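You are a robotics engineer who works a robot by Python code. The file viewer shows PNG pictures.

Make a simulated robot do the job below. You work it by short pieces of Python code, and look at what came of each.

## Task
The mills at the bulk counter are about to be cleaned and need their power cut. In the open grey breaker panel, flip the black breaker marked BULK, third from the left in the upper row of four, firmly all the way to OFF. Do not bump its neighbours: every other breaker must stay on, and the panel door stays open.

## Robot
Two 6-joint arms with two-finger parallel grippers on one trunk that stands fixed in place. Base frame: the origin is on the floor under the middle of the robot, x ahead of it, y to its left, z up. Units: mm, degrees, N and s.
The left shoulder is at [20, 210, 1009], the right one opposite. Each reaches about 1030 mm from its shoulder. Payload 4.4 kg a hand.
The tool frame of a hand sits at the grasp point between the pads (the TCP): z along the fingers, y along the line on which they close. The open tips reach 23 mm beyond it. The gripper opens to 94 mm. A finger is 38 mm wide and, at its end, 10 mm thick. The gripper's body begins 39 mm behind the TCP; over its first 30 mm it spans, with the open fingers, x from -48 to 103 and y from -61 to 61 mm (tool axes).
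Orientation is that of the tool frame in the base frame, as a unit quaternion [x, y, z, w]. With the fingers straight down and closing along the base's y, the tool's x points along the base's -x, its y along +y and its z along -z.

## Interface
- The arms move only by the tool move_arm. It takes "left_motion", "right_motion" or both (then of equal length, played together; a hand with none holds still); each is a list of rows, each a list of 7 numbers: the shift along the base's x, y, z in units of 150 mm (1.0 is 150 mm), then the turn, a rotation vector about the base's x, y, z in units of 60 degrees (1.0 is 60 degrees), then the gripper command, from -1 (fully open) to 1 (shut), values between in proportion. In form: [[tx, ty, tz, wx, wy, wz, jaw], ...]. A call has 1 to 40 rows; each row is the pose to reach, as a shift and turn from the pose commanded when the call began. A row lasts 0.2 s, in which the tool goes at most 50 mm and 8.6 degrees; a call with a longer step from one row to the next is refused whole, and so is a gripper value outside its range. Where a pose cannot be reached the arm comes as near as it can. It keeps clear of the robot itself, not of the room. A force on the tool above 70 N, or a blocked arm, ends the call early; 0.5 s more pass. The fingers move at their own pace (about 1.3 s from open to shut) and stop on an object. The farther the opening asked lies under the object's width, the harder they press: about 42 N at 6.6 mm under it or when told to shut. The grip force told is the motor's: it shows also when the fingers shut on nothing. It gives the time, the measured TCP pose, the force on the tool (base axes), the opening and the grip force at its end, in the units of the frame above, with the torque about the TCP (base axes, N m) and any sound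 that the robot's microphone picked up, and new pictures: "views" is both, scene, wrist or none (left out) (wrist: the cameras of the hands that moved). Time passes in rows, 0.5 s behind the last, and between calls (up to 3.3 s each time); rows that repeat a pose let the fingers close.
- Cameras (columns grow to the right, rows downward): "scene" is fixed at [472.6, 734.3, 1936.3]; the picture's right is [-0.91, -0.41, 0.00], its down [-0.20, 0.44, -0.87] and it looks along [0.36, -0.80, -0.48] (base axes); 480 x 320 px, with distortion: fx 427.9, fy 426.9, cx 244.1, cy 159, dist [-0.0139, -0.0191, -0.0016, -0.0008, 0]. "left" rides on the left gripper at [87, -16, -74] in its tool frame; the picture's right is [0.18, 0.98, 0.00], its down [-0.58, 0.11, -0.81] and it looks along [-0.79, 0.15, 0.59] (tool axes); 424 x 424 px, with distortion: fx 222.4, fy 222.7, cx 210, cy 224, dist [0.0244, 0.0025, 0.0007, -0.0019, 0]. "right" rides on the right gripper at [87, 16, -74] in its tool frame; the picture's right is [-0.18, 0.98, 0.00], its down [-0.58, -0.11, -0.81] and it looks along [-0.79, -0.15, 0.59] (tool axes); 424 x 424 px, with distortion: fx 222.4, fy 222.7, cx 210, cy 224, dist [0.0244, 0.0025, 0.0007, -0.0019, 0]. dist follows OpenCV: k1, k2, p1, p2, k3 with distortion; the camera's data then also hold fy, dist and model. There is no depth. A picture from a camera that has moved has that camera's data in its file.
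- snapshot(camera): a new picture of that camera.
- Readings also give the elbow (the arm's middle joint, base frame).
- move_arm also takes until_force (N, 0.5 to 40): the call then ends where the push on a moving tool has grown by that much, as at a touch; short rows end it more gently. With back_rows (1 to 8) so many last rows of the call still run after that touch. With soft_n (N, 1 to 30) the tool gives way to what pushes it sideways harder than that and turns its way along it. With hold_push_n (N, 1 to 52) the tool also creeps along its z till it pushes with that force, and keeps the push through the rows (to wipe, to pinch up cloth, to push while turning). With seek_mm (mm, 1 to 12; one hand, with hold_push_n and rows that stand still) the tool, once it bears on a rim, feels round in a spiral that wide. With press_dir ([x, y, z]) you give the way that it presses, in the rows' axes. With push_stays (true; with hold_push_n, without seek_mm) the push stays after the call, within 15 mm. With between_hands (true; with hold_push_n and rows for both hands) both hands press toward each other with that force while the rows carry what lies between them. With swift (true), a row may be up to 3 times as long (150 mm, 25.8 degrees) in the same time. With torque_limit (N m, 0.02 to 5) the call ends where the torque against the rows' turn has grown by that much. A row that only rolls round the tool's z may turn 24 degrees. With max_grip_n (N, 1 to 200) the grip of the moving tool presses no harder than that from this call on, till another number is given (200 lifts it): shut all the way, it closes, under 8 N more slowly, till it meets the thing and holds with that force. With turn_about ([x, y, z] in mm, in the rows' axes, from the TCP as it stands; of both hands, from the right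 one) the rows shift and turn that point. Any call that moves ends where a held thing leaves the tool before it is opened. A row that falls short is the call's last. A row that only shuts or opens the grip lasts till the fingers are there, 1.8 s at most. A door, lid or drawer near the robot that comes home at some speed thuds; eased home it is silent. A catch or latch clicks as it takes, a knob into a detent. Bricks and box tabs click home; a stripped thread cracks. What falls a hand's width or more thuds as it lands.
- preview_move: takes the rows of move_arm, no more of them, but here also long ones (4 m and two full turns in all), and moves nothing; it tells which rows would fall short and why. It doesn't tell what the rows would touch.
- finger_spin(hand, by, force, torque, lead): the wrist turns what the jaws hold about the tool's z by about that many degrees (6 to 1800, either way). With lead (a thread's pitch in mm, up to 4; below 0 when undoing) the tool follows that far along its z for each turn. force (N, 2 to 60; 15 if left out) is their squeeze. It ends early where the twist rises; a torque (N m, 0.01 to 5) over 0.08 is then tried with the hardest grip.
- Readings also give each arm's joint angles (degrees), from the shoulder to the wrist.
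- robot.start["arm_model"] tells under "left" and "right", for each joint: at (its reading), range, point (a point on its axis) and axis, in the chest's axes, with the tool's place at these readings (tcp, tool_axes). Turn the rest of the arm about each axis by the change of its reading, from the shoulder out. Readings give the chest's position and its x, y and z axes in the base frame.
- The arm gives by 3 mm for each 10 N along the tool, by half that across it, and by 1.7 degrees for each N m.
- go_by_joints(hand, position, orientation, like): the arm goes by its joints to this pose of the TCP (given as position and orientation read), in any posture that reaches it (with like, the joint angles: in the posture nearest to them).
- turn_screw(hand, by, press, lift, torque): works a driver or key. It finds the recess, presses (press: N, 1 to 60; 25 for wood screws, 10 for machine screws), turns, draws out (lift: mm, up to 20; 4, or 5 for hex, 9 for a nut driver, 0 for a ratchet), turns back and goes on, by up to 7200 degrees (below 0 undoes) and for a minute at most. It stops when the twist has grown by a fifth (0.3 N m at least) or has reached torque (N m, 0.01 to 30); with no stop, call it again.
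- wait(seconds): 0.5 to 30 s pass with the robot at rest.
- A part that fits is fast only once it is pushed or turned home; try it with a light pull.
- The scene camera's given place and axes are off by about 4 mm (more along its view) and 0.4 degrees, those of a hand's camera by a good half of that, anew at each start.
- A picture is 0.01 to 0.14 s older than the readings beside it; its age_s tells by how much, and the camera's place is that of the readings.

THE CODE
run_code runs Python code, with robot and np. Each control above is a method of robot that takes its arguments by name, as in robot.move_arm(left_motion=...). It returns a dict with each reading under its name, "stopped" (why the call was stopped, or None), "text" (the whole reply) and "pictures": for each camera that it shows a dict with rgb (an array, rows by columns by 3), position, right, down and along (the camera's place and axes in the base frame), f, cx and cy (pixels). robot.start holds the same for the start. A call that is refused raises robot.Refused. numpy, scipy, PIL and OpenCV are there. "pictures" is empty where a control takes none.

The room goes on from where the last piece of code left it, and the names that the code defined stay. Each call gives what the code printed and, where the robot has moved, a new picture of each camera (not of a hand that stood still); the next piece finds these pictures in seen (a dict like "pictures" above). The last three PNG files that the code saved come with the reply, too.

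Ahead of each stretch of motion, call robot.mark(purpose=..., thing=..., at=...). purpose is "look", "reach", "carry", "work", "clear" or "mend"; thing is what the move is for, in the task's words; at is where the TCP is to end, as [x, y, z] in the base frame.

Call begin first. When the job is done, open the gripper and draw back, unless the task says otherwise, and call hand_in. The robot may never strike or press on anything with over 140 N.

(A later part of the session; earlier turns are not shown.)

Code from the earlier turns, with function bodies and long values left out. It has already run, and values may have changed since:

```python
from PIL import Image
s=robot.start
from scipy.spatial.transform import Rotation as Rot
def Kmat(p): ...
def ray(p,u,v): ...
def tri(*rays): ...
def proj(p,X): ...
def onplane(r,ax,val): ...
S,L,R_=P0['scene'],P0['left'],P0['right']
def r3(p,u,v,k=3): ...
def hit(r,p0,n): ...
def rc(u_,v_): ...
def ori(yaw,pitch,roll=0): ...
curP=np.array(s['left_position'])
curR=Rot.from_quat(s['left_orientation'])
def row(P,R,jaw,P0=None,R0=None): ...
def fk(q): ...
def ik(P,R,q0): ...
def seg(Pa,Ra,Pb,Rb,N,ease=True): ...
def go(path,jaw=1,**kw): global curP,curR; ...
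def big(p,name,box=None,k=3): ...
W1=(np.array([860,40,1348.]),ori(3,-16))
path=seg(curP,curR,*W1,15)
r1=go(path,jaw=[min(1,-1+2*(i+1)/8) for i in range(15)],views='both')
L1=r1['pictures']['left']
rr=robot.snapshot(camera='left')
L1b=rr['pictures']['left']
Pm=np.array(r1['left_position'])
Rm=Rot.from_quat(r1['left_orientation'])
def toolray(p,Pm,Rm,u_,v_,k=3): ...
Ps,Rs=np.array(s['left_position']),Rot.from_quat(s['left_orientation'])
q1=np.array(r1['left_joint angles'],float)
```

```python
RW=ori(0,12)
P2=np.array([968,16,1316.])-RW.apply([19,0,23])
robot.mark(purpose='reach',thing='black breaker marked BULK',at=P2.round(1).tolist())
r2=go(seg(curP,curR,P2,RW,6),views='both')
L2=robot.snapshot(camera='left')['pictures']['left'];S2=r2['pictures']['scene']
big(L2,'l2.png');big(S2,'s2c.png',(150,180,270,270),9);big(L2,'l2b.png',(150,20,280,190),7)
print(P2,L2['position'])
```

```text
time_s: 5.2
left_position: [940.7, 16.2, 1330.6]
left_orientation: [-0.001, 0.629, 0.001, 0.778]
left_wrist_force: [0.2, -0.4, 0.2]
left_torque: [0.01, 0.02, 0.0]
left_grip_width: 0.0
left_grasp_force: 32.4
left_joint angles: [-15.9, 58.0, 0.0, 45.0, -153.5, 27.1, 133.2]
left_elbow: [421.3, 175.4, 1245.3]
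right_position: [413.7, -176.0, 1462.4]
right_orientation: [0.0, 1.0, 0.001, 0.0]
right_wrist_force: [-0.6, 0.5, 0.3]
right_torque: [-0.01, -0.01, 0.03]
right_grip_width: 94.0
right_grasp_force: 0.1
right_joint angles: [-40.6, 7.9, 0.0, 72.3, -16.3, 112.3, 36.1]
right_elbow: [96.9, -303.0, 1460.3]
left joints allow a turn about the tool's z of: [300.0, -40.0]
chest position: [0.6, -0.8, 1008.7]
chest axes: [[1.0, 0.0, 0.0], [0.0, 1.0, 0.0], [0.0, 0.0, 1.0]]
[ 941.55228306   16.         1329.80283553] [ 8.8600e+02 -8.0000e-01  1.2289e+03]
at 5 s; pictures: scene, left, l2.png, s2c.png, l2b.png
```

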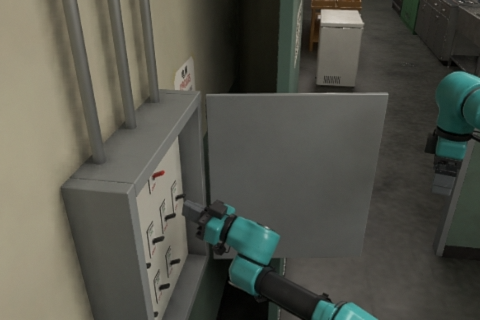

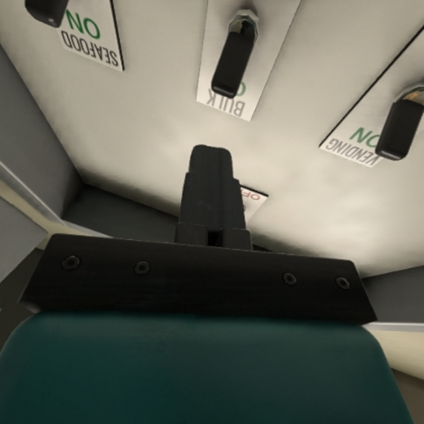

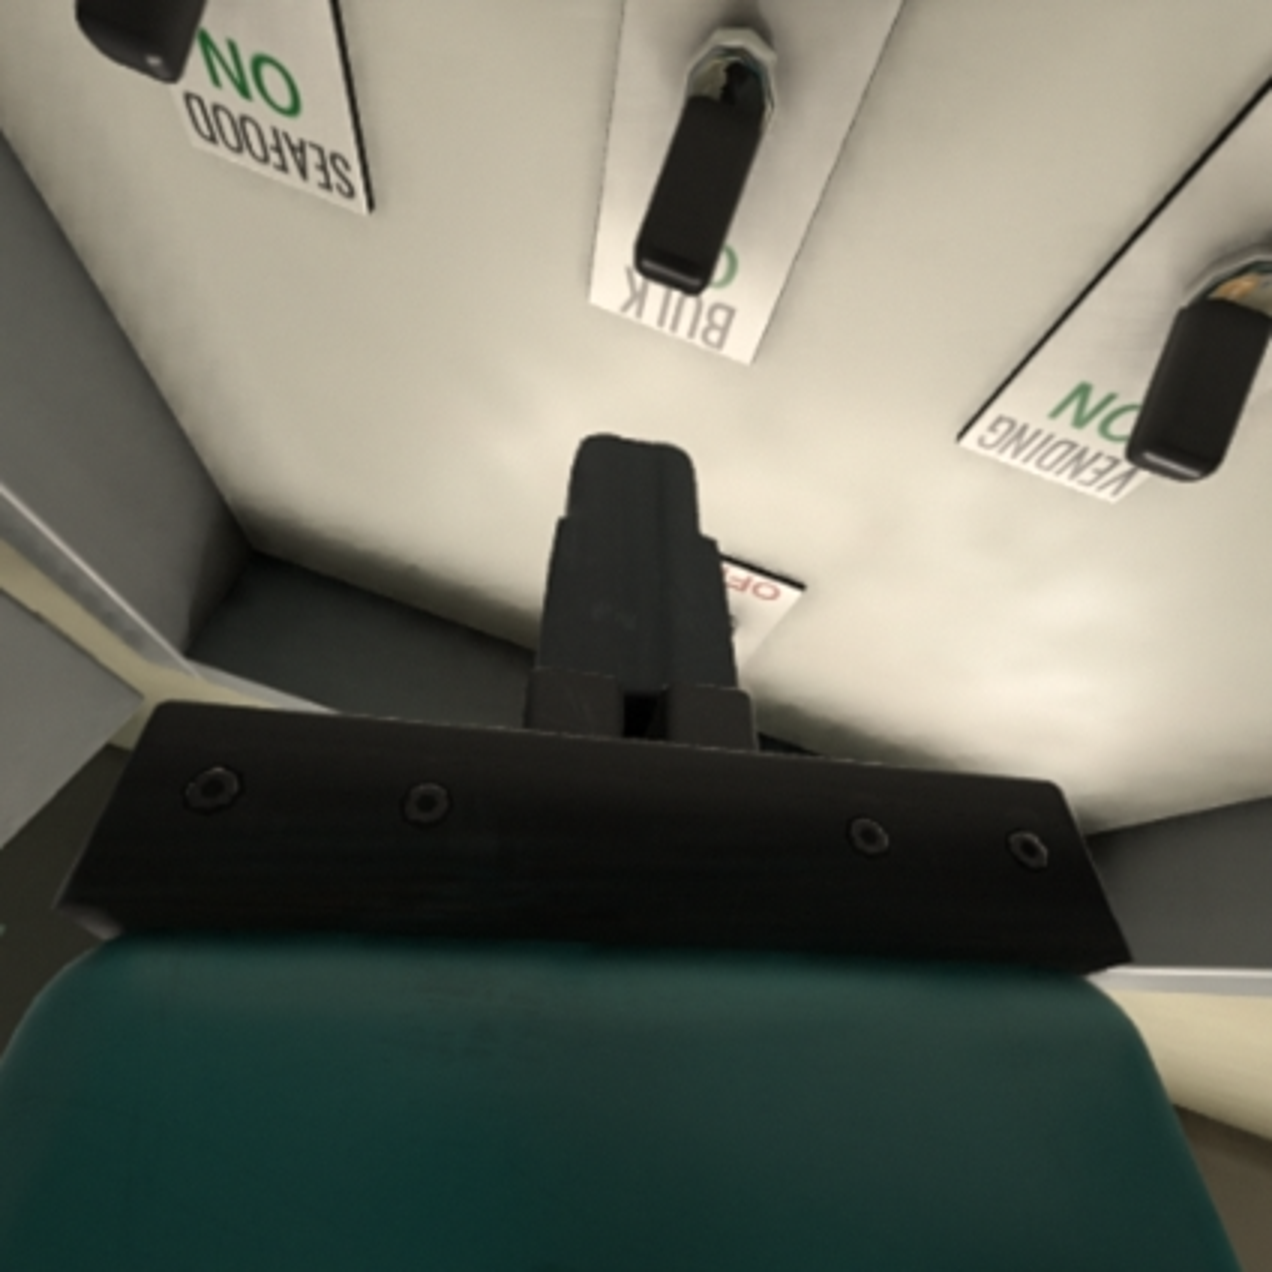

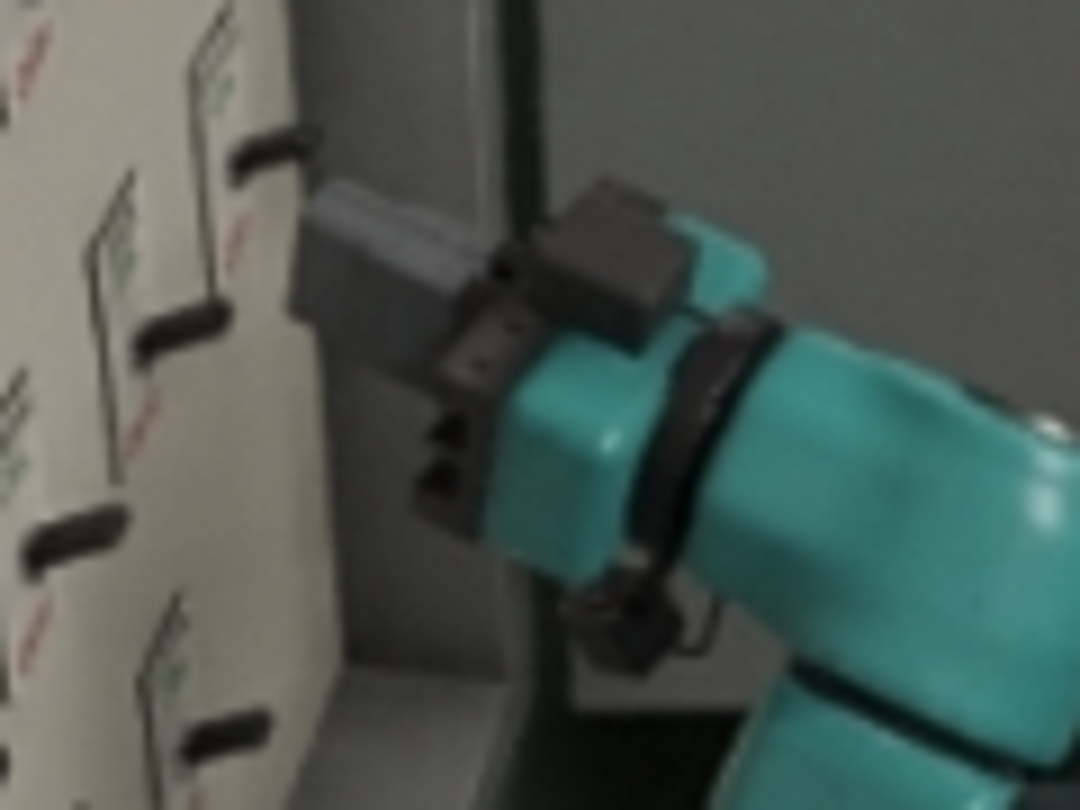

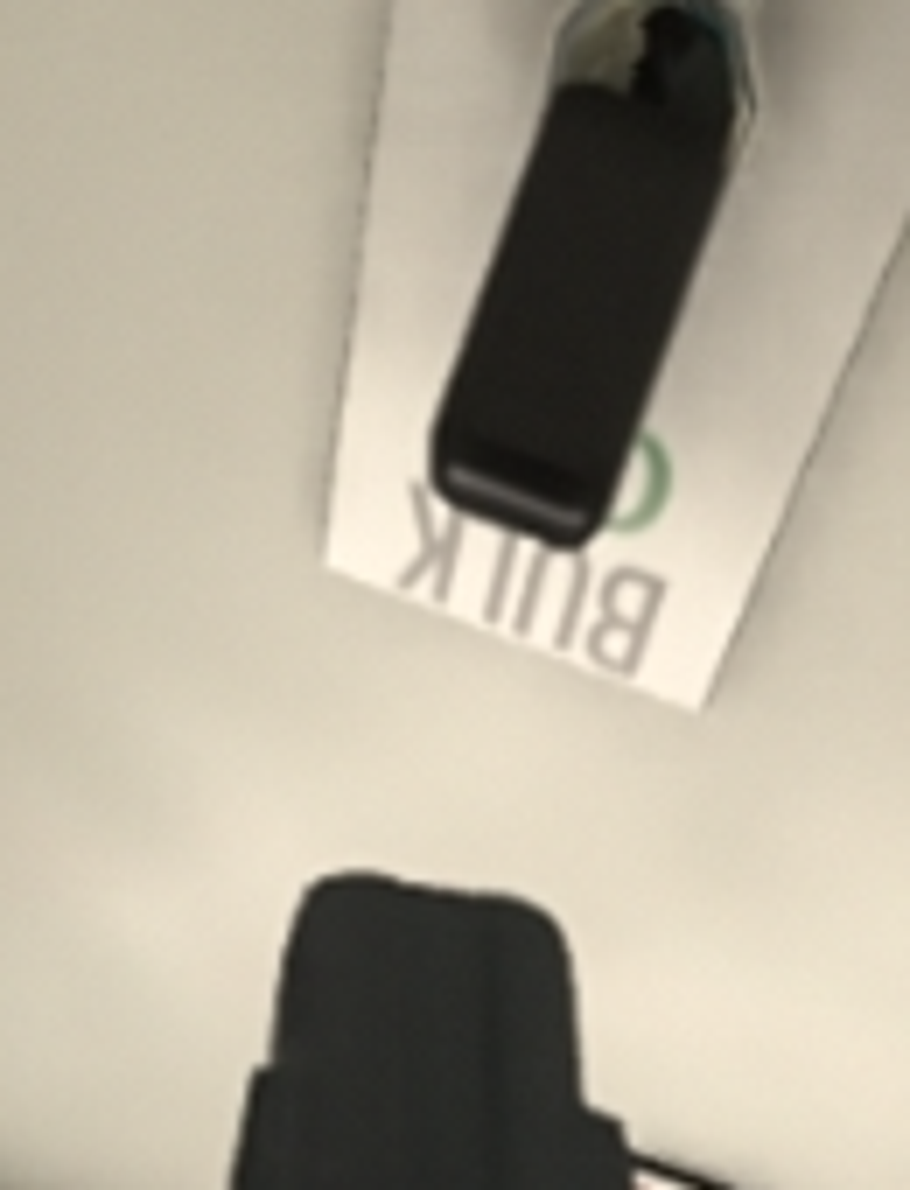

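```python
Pm2=np.array(r2['left_position']);Rm2=Rot.from_quat(r2['left_orientation'])
print('cam in tool',Rm.inv().apply(L1['position']-Pm),Rm2.inv().apply(L2['position']-Pm2))
pts={'plateTL':((605,330),(750,365)),'plateTR':((492,305),(589,302)),'vendTR':((756,366),(960,441)),'vendTL':((868,391),(1114,503)),'seaTL':((346,268),(370,214)),
'tip':((535,204),(670,279)),'tipR':((514,198),(638,264)),'tipL':((556,210),(706,290)),'sleeve root low':((560,140),(727,102)),'vend tip':((855,277),(1168,468))}
for k,(a,b) in pts.items(): print(k,tri(r3(L1,*a),r3(L2,*b)))
print('finger corner (camera-consistent)',L2['position']+Rm2.apply([-64.1,13.6,95.2]),'nominal',Pm2+Rm2.apply([19,0,23]))
for pt in ([19,10,23],[-19,10,23],[-19,-10,23]):
    print(pt,(proj(S2,Pm2+Rm2.apply(pt))+.5-[150,180])*9)
```

```text
cam in tool [ 87.02635243 -16.64898264 -73.25049733] [ 87.98233647 -16.81587029 -74.83525222]
plateTL (array([1011.6,   40.7, 1331.3]), [0.1, 0.1])
plateTR (array([1022.8,    3.6, 1332. ]), [0.3, 0.3])
vendTR (array([1000.4,   91. , 1332. ]), [0.2, 0.2])
vendTL (array([ 988.5,  126.8, 1331.4]), [0.2, 0.2])
seaTL (array([1036.1,  -44.9, 1331.8]), [0.1, 0.1])
tip (array([ 989.3,   15.2, 1300.1]), [0.0, 0.0])
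tipR (array([ 991. ,    9.7, 1299.8]), [0.1, 0.1])
tipL (array([ 988.6,   21.1, 1300.3]), [0.2, 0.2])
sleeve root low (array([1011.8,   20.8, 1285.8]), [0.1, 0.1])
vend tip (array([ 966.3,  100.2, 1299.9]), [0.2, 0.2])
finger corner (camera-consistent) [ 965.62413613   13.04850623 1311.51371449] nominal [ 967.16928597   16.27031881 1316.83875168]
[19, 10, 23] [257.4793545 297.9743142]
[-19, 10, 23] [272.63900674 191.68679804]
[-19, -10, 23] [311.73935362 153.19472116]
at 5 s; pictures: none, as the robot has not moved
```

```python
off=np.array([965.6,13.0,1311.5])-P2   # commanded TCP -> finger's lower tip edge
def tcp(c): return np.array(c,float)-off
P3=tcp([1000,16.3,1312])
app=seg(curP,curR,P3,RW,4)
stroke=[(tcp(c),RW) for c in [(1000,16.3,1308),(999.3,16.1,1304),(998.2,15.8,1300),(997.3,15.6,1296),(996.8,15.5,1292),(996.6,15.5,1288),(996.6,15.6,1285),(996.8,15.7,1282.5),(997,15.8,1280.5),(997.1,15.9,1279),(997.2,16,1277.5)]]
q=np.array(r2['left_joint angles'],float);emax=0
for p_,r_ in app+stroke:
    q,e=ik(p_,r_,q);emax=max(e,emax);print(p_.round(1),q.round(),round(e,2))
pv=robot.preview_move(left_motion=[row(*x,1) for x in app+stroke])['text'];print(pv)
if emax<0.5 and 'every row' in pv:
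    robot.mark(purpose='reach',thing='black breaker marked BULK',at=P3.round(1).tolist())
    r3_=go(app,views='both');big(r3_['pictures']['left'],'l3.png',(150,0,280,190),6);big(r3_['pictures']['scene'],'s3c.png',(150,180,270,270),9)
```

```text
[ 948.5   16.7 1329.9] [ -16.   60.   -0.   42. -152.   25.  132.] 0.0
[ 958.8   17.6 1330.1] [ -16.   63.    0.   36. -150.   23.  129.] 0.0
[ 969.    18.6 1330.2] [ -16.   67.    0.   28. -144.   19.  123.] 0.0
[ 976.    19.3 1330.3] [ -16.   73.    0.   16. -131.   16.  109.] 1.12
[ 976.    19.3 1326.3] [ -16.   72.    0.   18. -134.   16.  112.] 0.01
[ 975.3   19.1 1322.3] [ -15.   69.    0.   23. -141.   18.  120.] 0.0
[ 974.2   18.8 1318.3] [ -15.   68.    0.   26. -145.   19.  124.] 0.0
[ 973.3   18.6 1314.3] [ -15.   67.    0.   28. -147.   20.  126.] 0.0
[ 972.8   18.5 1310.3] [ -15.   67.    0.   30. -149.   21.  128.] 0.0
[ 972.6   18.5 1306.3] [ -15.   66.    0.   31. -150.   21.  129.] 0.0
[ 972.6   18.6 1303.3] [ -15.   66.    0.   32. -151.   22.  130.] 0.0
[ 972.8   18.7 1300.8] [ -15.   66.    0.   32. -152.   22.  131.] 0.0
[ 973.    18.8 1298.8] [ -14.   66.    0.   32. -152.   22.  132.] 0.0
[ 973.1   18.9 1297.3] [ -14.   66.    0.   33. -153.   22.  132.] 0.0
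[ 973.2   19.  1295.8] [ -14.   66.    0.   33. -153.   22.  132.] 0.0
every row is in reach
at 5 s; pictures: scene
```

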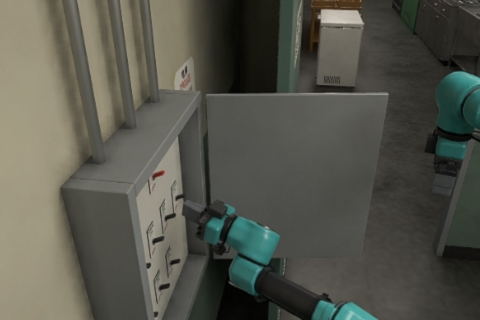

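```python
ct=RW.inv().apply(off);print(ct)
def pose(c,yaw,pitch):
    R=ori(yaw,pitch);return (np.array(c,float)-R.apply(ct),R)
cs=[(998.5,16,1307),(998.2,15.9,1303),(997.6,15.7,1299),(997,15.6,1295),(996.6,15.5,1291),(996.5,15.5,1287.5),(996.6,15.6,1284.5),(996.8,15.7,1282),(997,15.8,1280),(997.1,15.9,1278.5),(997.2,16,1277.5)]
for y0,p0_,y1,p1 in [(0,12,0,12),(-3,12,-3,12),(-3,14,-3,12),(-3,14,-1,12),(-4,14,-2,12),(-2,14,-2,14)]:
    A=pose((998.5,16,1311),y0,p0_)
    st=[pose(c,y0+(y1-y0)*(1311-c[2])/33.5,p0_+(p1-p0_)*(1311-c[2])/33.5) for c in cs]
    q=np.array(r2['left_joint angles'],float);o=[]
    for i,(p_,r_) in enumerate(seg(curP,curR,*A,4)+st):
        q,e=ik(p_,r_,q);o.append((int(q[3]),int(q[4]),int(q[5])))
    print(y0,p0_,y1,p1,o[1::2],o[-1])
```

```text
[22.90267615 -3.         19.71684315]
0 12 0 12 [(36, -150, 22), (19, -135, 16), (25, -143, 18), (28, -147, 20), (31, -150, 21), (32, -151, 21), (32, -152, 22)] (32, -153, 22)
-3 12 -3 12 [(36, -153, 21), (21, -144, 13), (25, -150, 14), (28, -155, 16), (30, -157, 17), (31, -159, 18), (32, -159, 18)] (32, -160, 19)
-3 14 -3 12 [(36, -155, 21), (20, -152, 14), (24, -155, 15), (28, -158, 17), (30, -159, 18), (31, -159, 18), (32, -160, 18)] (32, -160, 19)
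-3 14 -1 12 [(36, -155, 21), (20, -152, 14), (24, -154, 16), (28, -155, 18), (31, -155, 19), (32, -155, 20), (32, -155, 21)] (32, -155, 21)
-4 14 -2 12 [(36, -156, 21), (20, -155, 12), (24, -157, 14), (28, -158, 17), (30, -158, 18), (31, -157, 19), (32, -157, 20)] (32, -157, 20)
-2 14 -2 14 [(36, -154, 22), (21, -149, 15), (25, -154, 17), (28, -157, 19), (30, -160, 20), (31, -161, 21), (32, -161, 21)] (32, -162, 21)
at 5 s; pictures: none, as the robot has not moved
```

```python
A=pose((998.5,16,1311),-3,12.5)
robot.mark(purpose='reach',thing='black breaker marked BULK',at=A[0].round(1).tolist())
r3_=go(seg(curP,curR,*A,4),views='both');print(A[0])
L3=r3_['pictures']['left']
big(L3,'l3.png',(150,20,280,210),6);big(r3_['pictures']['scene'],'s3c.png',(150,180,270,270),9)
```

```text
time_s: 6.5
left_position: [975.1, 20.1, 1330.5]
left_orientation: [0.015, 0.628, -0.017, 0.778]
left_wrist_force: [0.1, 0.7, -0.3]
left_torque: [-0.02, -0.01, 0.06]
left_grip_width: 0.0
left_grasp_force: 32.5
left_joint angles: [-15.0, 69.4, 0.0, 21.3, -144.5, 13.9, 123.2]
left_elbow: [456.2, 141.9, 1168.1]
right_position: [413.8, -176.0, 1462.4]
right_orientation: [0.0, 1.0, 0.001, 0.0]
right_wrist_force: [0.3, 0.1, 0.0]
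right_torque: [0.01, 0.03, 0.03]
right_grip_width: 94.0
right_grasp_force: 0.0
right_joint angles: [-40.6, 7.9, 0.0, 72.3, -16.3, 112.3, 36.1]
right_elbow: [96.9, -303.0, 1460.3]
left joints allow a turn about the tool's z of: [290.0, -70.0]
chest position: [0.7, -0.8, 1008.7]
chest axes: [[1.0, 0.0001, -0.0001], [-0.0001, 1.0, 0.0], [0.0001, 0.0, 1.0]]
[ 974.48366044   20.26276006 1329.09228535]
at 6 s; pictures: scene, left, l3.png, s3c.png
```

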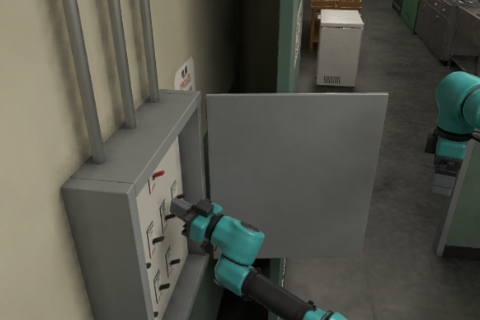

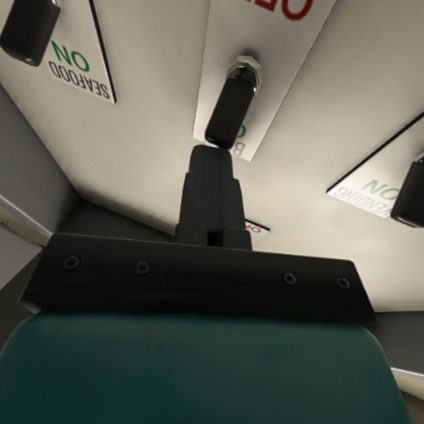

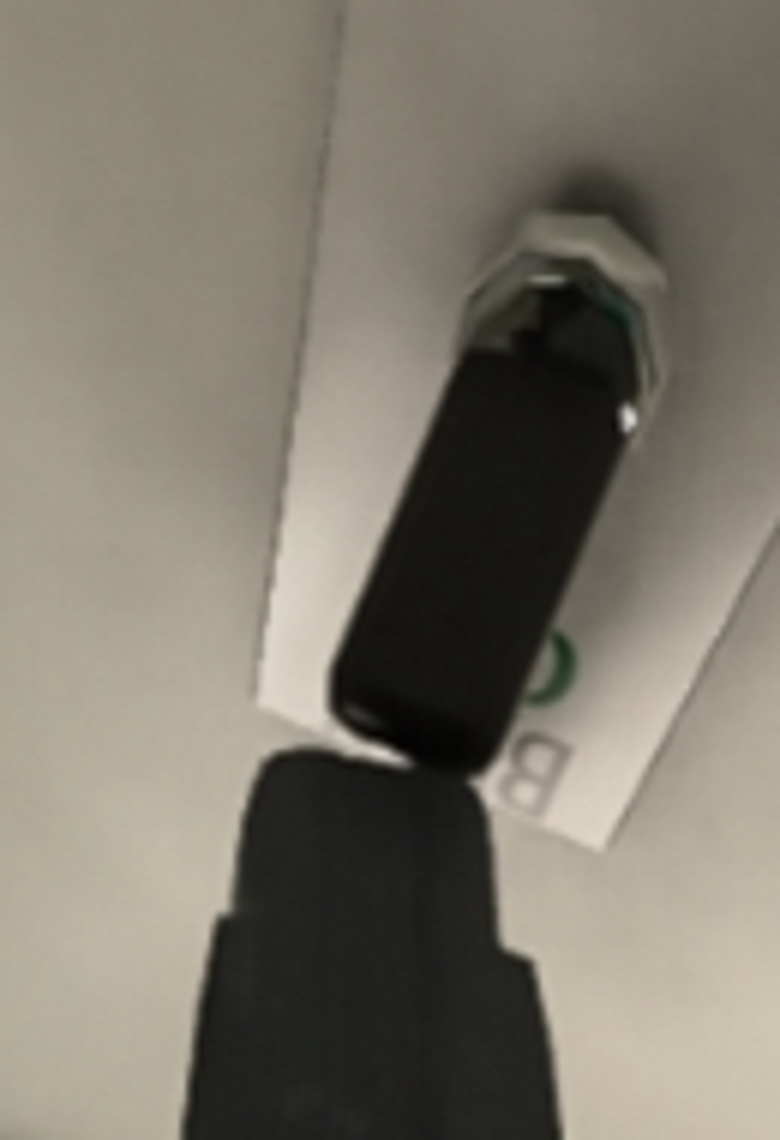

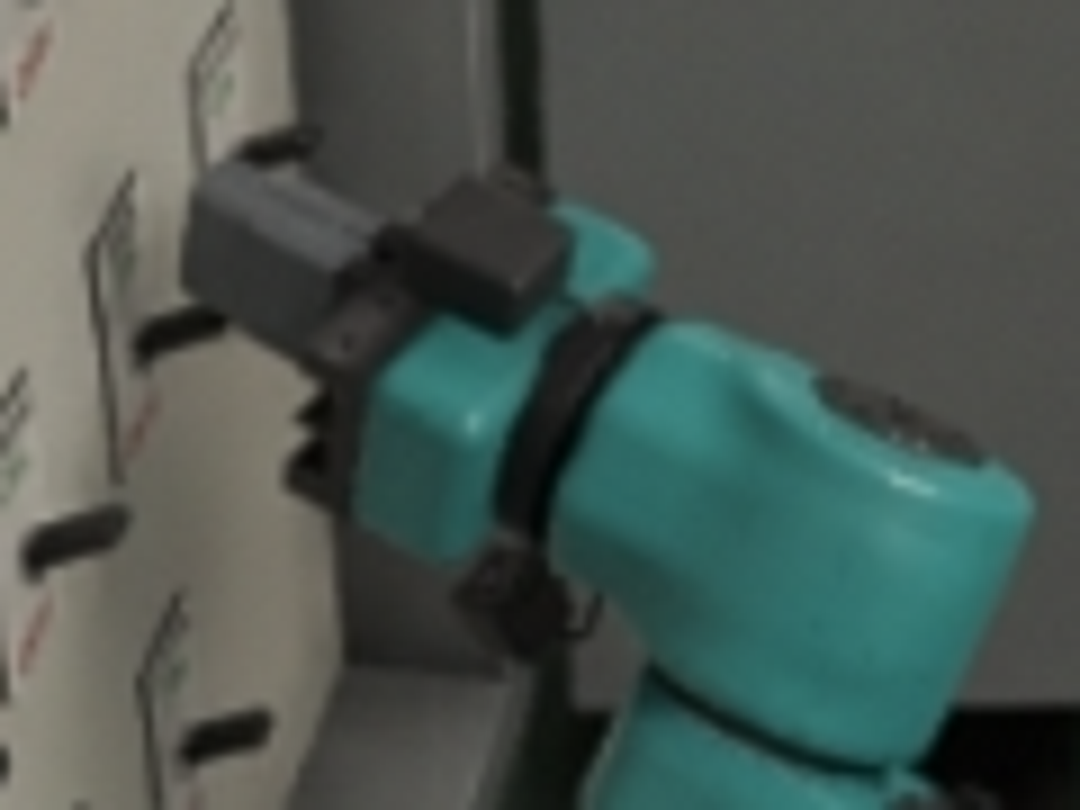

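```python
st=[pose(np.array(c)+[0,1.2,0],-3+2*(1311-c[2])/33.5,12.5-0.5*(1311-c[2])/33.5) for c in cs]
robot.mark(purpose='work',thing='black breaker marked BULK',at=st[-1][0].round(1).tolist())
r4=go(st,views='both',until_force=30);print(st[-1][0])
L4=r4['pictures']['left']
big(L4,'l4.png',(150,50,280,240),6);big(r4['pictures']['scene'],'s4c.png',(150,180,270,270),9)
```

```text
time_s: 8.9
left_position: [973.5, 20.7, 1298.2]
left_orientation: [0.006, 0.628, -0.008, 0.778]
left_wrist_force: [-2.9, -0.8, 4.0]
left_torque: [0.02, -0.04, -0.03]
left_grip_width: 0.0
left_grasp_force: 32.5
left_joint angles: [-14.1, 65.8, 0.0, 32.2, -154.9, 21.0, 134.3]
left_elbow: [450.1, 161.7, 1190.4]
right_position: [413.5, -176.1, 1462.5]
right_orientation: [0.0, 1.0, 0.001, 0.0]
right_wrist_force: [1.0, -0.4, -0.2]
right_torque: [0.03, -0.03, 0.02]
right_grip_width: 94.0
right_grasp_force: 0.1
right_joint angles: [-40.6, 7.9, 0.0, 72.3, -16.3, 112.3, 36.1]
right_elbow: [96.9, -303.0, 1460.3]
left joints allow a turn about the tool's z of: [300.0, -40.0]
chest position: [0.4, -0.8, 1008.7]
chest axes: [[1.0, -0.0001, 0.0002], [0.0001, 1.0, 0.0], [-0.0002, 0.0, 1.0]]
heard: click
[ 973.20830286   20.61923362 1295.80283553]
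at 9 s; pictures: scene, left, l4.png, s4c.png
```

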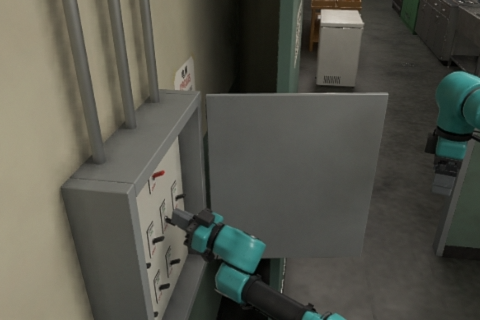

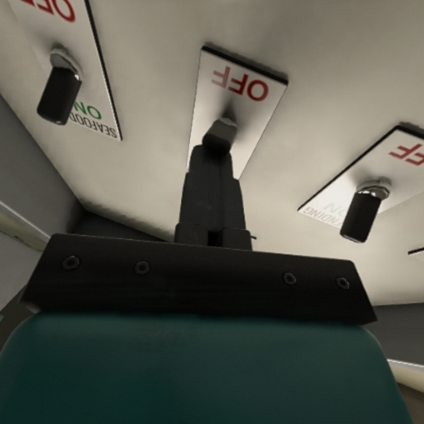

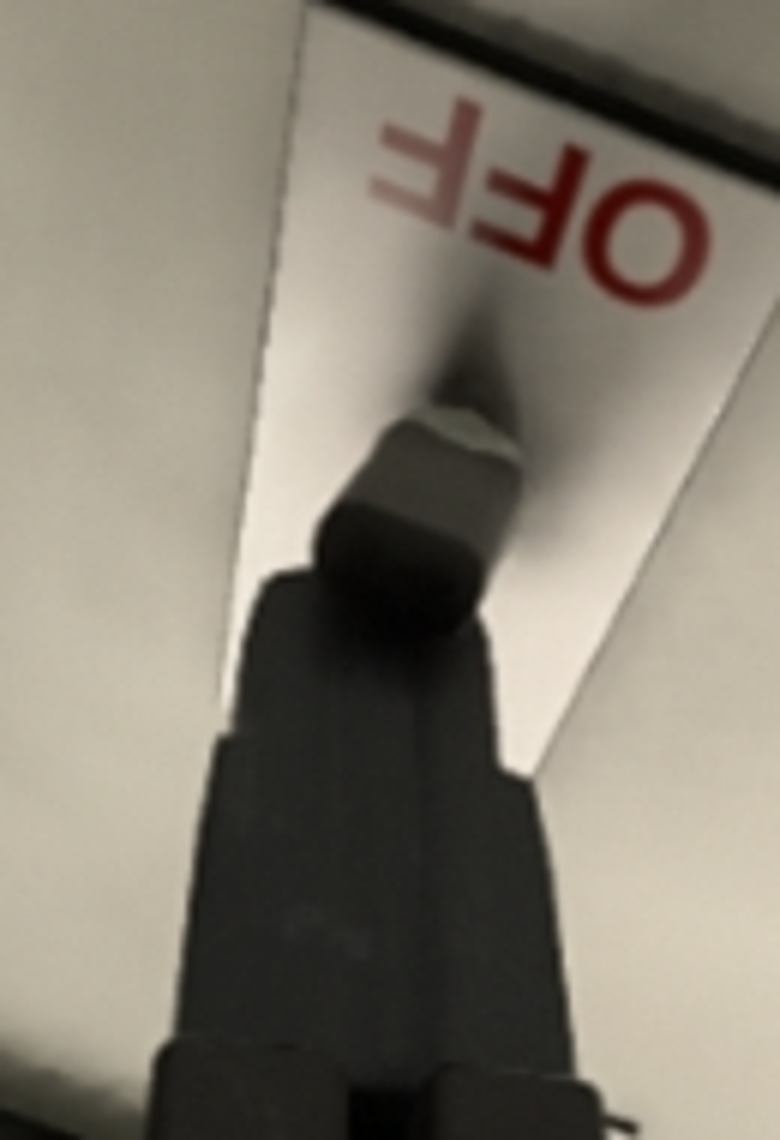

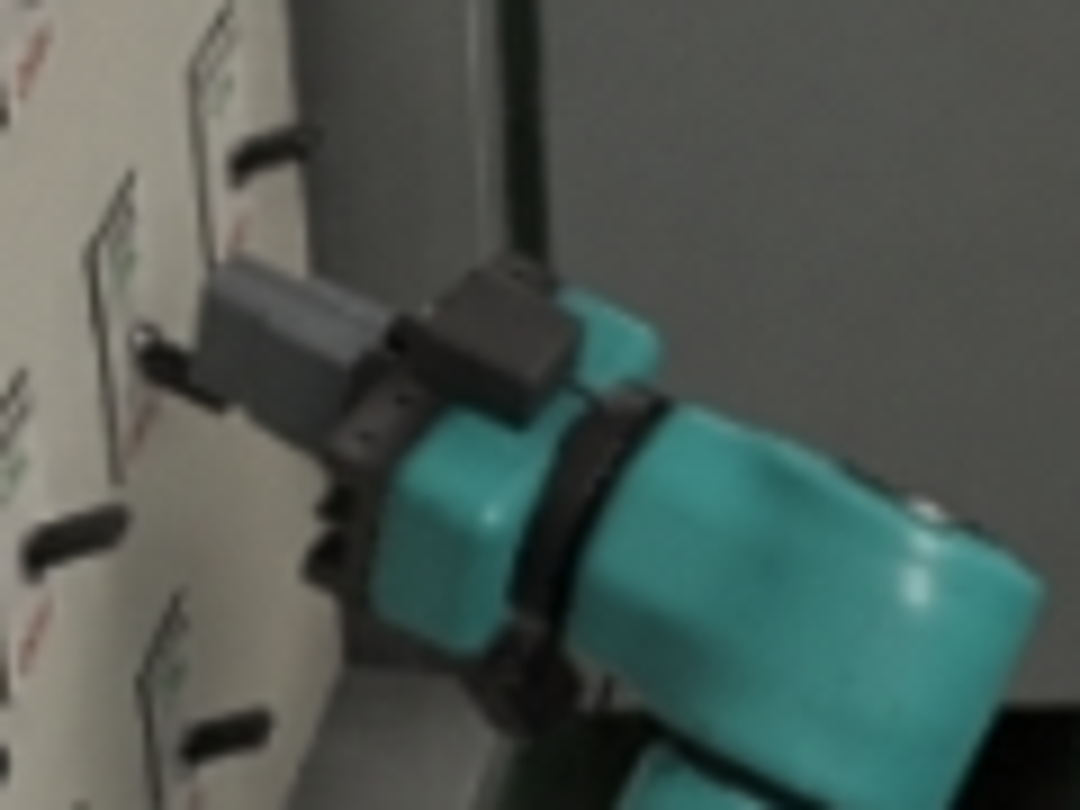

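```python
def crop_ray(p,box,k,u_,v_): return ray(p,box[0]+(u_+.5)/k-.5,box[1]+(v_+.5)/k-.5)
o,d=crop_ray(L4,(150,50),6,398,570)
piv=np.array([1016,22,1286.5])
for x in (986,988,990,992): X=onplane((o,d),0,x);print(X,np.linalg.norm(X-piv).round(1),np.degrees(np.arcsin((X-piv)[2]/np.linalg.norm(X-piv))).round(1))
robot.mark(purpose='work',thing='black breaker marked BULK',at=(curP+[0.6,0.1,-2.5]).round(1).tolist())
r5=go([(curP+np.array([0.6,0.1,-2.5])*t,curR) for t in (0.4,0.75,1)],views='both',until_force=14)
L5=r5['pictures']['left']
big(L5,'l5.png',(150,50,280,240),6);big(r5['pictures']['scene'],'s5c.png',(150,180,270,270),9)
```

```text
[ 986.    14.  1264.1] 38.3 -35.8
[ 988.    14.3 1266.1] 35.5 -35.1
[ 990.    14.7 1268.2] 32.6 -34.1
[ 992.    15.  1270.2] 29.8 -33.1
time_s: 9.7
left_position: [973.2, 21.1, 1297.9]
left_orientation: [0.005, 0.627, -0.009, 0.779]
left_wrist_force: [-4.1, -2.4, 5.7]
left_torque: [-0.01, -0.09, -0.04]
left_grip_width: 0.0
left_grasp_force: 32.8
left_joint angles: [-14.0, 65.7, 0.0, 32.4, -155.7, 21.2, 135.2]
left_elbow: [446.6, 162.1, 1191.1]
right_position: [413.4, -176.0, 1462.5]
right_orientation: [0.0, 1.0, 0.001, 0.0]
right_wrist_force: [0.4, -0.2, 0.1]
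right_torque: [-0.03, -0.02, 0.07]
right_grip_width: 94.0
right_grasp_force: 0.1
right_joint angles: [-40.6, 7.9, 0.0, 72.3, -16.3, 112.3, 36.1]
right_elbow: [96.9, -303.0, 1460.3]
left joints allow a turn about the tool's z of: [300.0, -30.0]
chest position: [0.4, -0.9, 1008.7]
chest axes: [[1.0, -0.0001, 0.0002], [0.0001, 1.0, 0.0001], [-0.0002, -0.0001, 1.0]]
at 10 s; pictures: scene, l5.png, s5c.png
```

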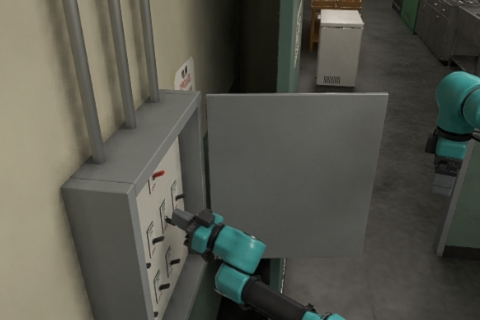

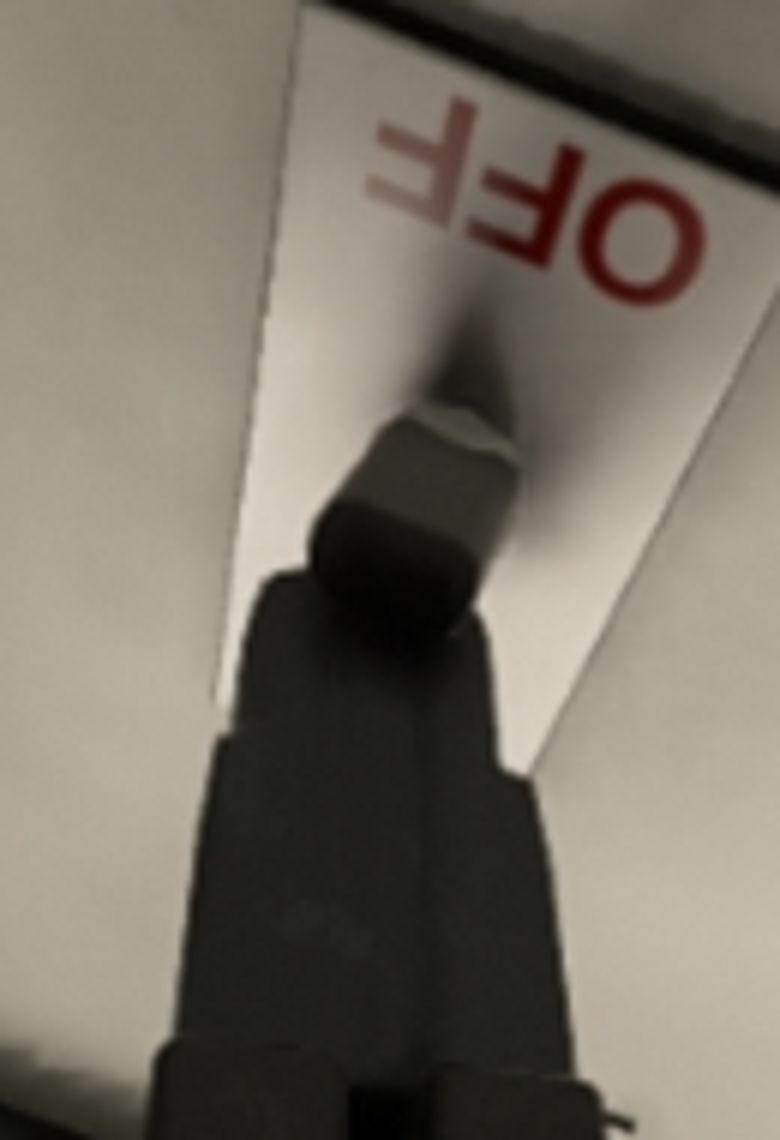

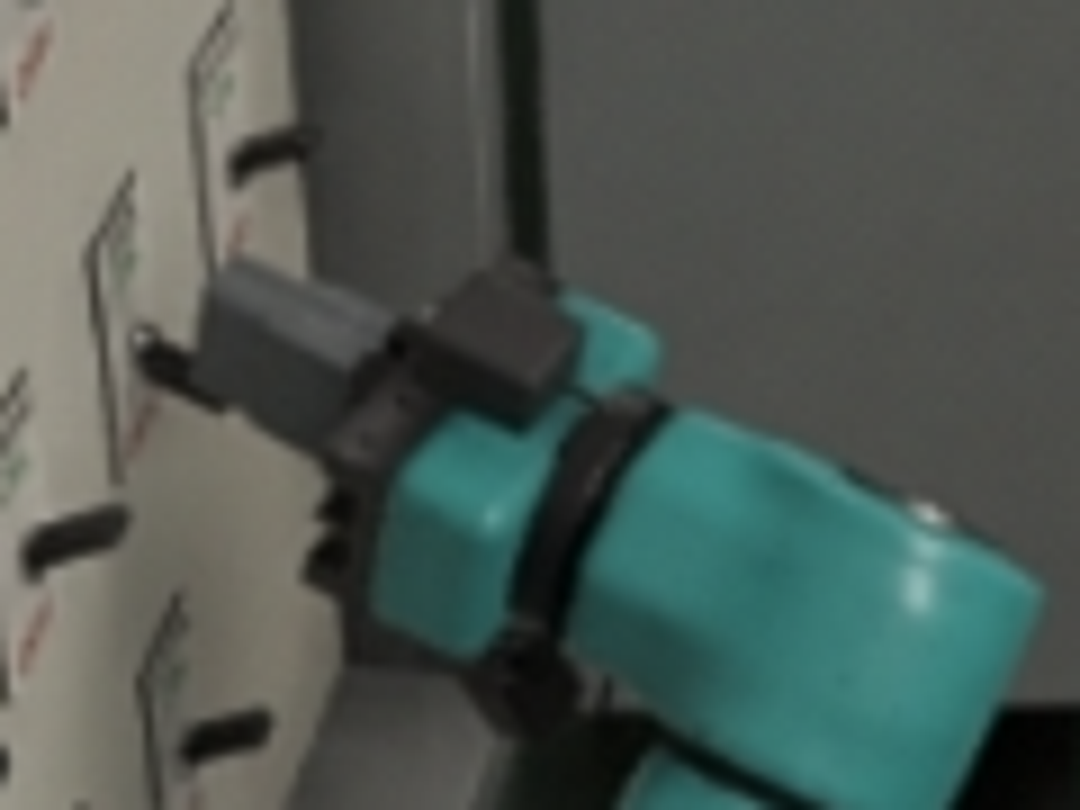

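```python
Pe=np.array([780,50,1335.]);Re=ori(4,-25)
Pa=curP+[-6,0,8]
path=[(Pa,curR)]+seg(Pa,curR,Pe,Re,9)
q=np.array(r5['left_joint angles'],float)
for p_,r_ in path: q,e=ik(p_,r_,q);print(p_.round(),q.round())
jaws=[1,1,1,1,0.6,0.2,-0.2,-0.6,-1,-1]
pv=robot.preview_move(left_motion=[row(*x,j) for x,j in zip(path,jaws)])['text'];print(pv)
if 'every row' in pv:
    robot.mark(purpose='clear',thing='black breaker marked BULK',at=Pe.tolist())
    r6=go(path,jaw=jaws,views='both')
    Image.fromarray(r6['pictures']['left']['rgb']).rotate(180).resize((1272,1272),Image.BICUBIC).save('l6.png')
    a=np.hstack([S['rgb'][140:320,120:220],r6['pictures']['scene']['rgb'][140:320,120:220]])
    Image.fromarray(a).resize((1200,1080),Image.BICUBIC).save('cmp.png')
```

```text
[ 968.   21. 1301.] [ -14.   64.    0.   36. -156.   22.  136.]
[ 954.   23. 1304.] [ -15.   60.   -0.   44. -153.   24.  133.]
[ 935.   26. 1307.] [ -16.   55.   -0.   52. -148.   26.  129.]
[ 912.   29. 1311.] [ -17.   50.   -0.   60. -140.   27.  124.]
[ 887.   33. 1316.] [ -18.   46.   -0.   67. -131.   28.  116.]
[ 861.   37. 1320.] [ -20.   42.   -0.   73. -121.   29.  108.]
[ 836.   41. 1325.] [ -22.   39.   -0.   77. -110.   31.  100.]
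[ 813.   45. 1329.] [ -24.   36.   -0.   80. -100.   32.   92.]
[ 794.   48. 1333.] [-26.  34.  -0.  81. -92.  34.  85.]
[ 780.   50. 1335.] [-27.  33.  -0.  82. -86.  36.  81.]
every row is in reach
time_s: 12.3
left_position: [780.2, 47.5, 1337.5]
left_orientation: [-0.03, 0.843, 0.021, 0.536]
left_wrist_force: [-0.3, -0.2, -0.1]
left_torque: [0.0, -0.04, -0.05]
left_grip_width: 94.3
left_grasp_force: 0.1
left_joint angles: [-27.1, 32.8, 0.0, 81.7, -85.4, 36.8, 80.1]
left_elbow: [277.0, 214.3, 1402.2]
right_position: [413.7, -176.1, 1462.4]
right_orientation: [0.0, 1.0, 0.001, 0.0]
right_wrist_force: [-0.1, -0.3, 0.2]
right_torque: [0.01, -0.02, -0.01]
right_grip_width: 94.0
right_grasp_force: 0.0
right_joint angles: [-40.6, 7.9, 0.0, 72.3, -16.3, 112.3, 36.1]
right_elbow: [96.9, -303.0, 1460.3]
left joints allow a turn about the tool's z of: [250.0, -90.0]
chest position: [0.6, -0.9, 1008.7]
chest axes: [[1.0, 0.0, 0.0], [0.0, 1.0, 0.0001], [0.0, -0.0001, 1.0]]
at 12 s; pictures: scene, left, l6.png, cmp.png
```

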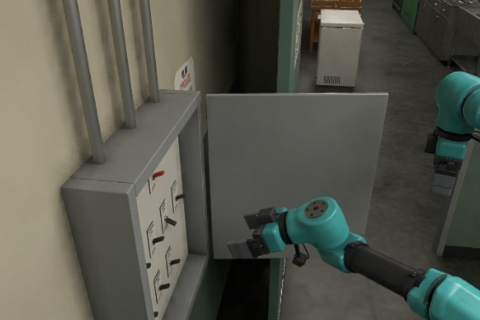

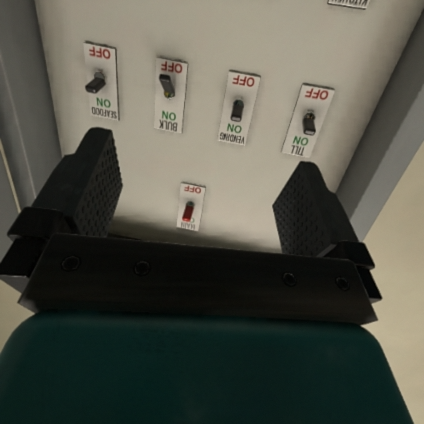

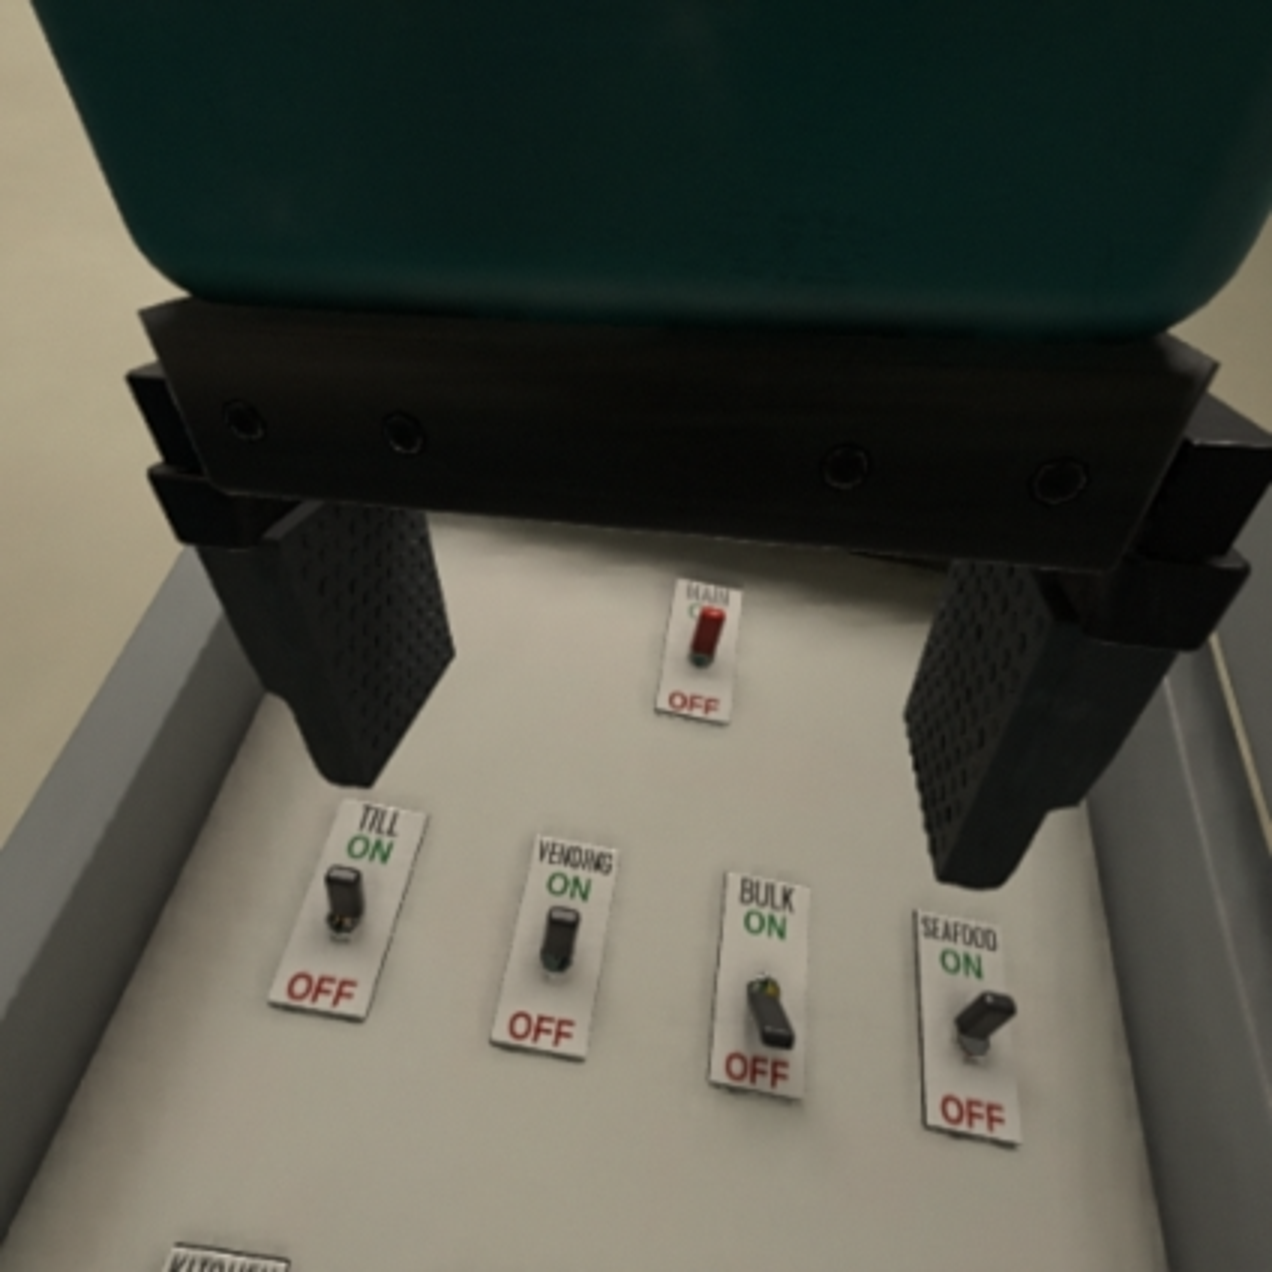

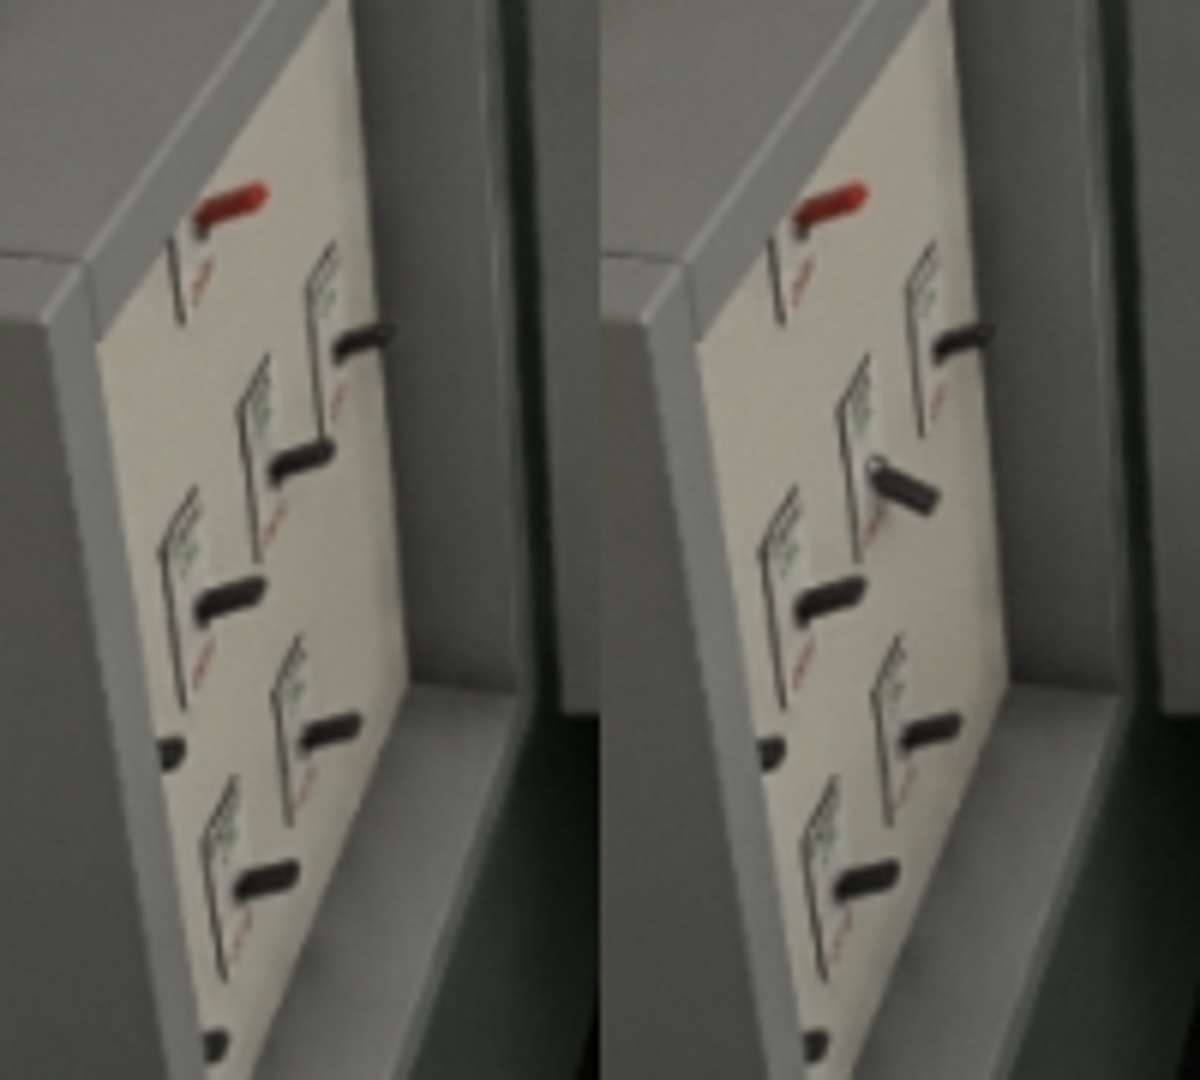

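Request:
hand_in()

```text
Handed in.
```

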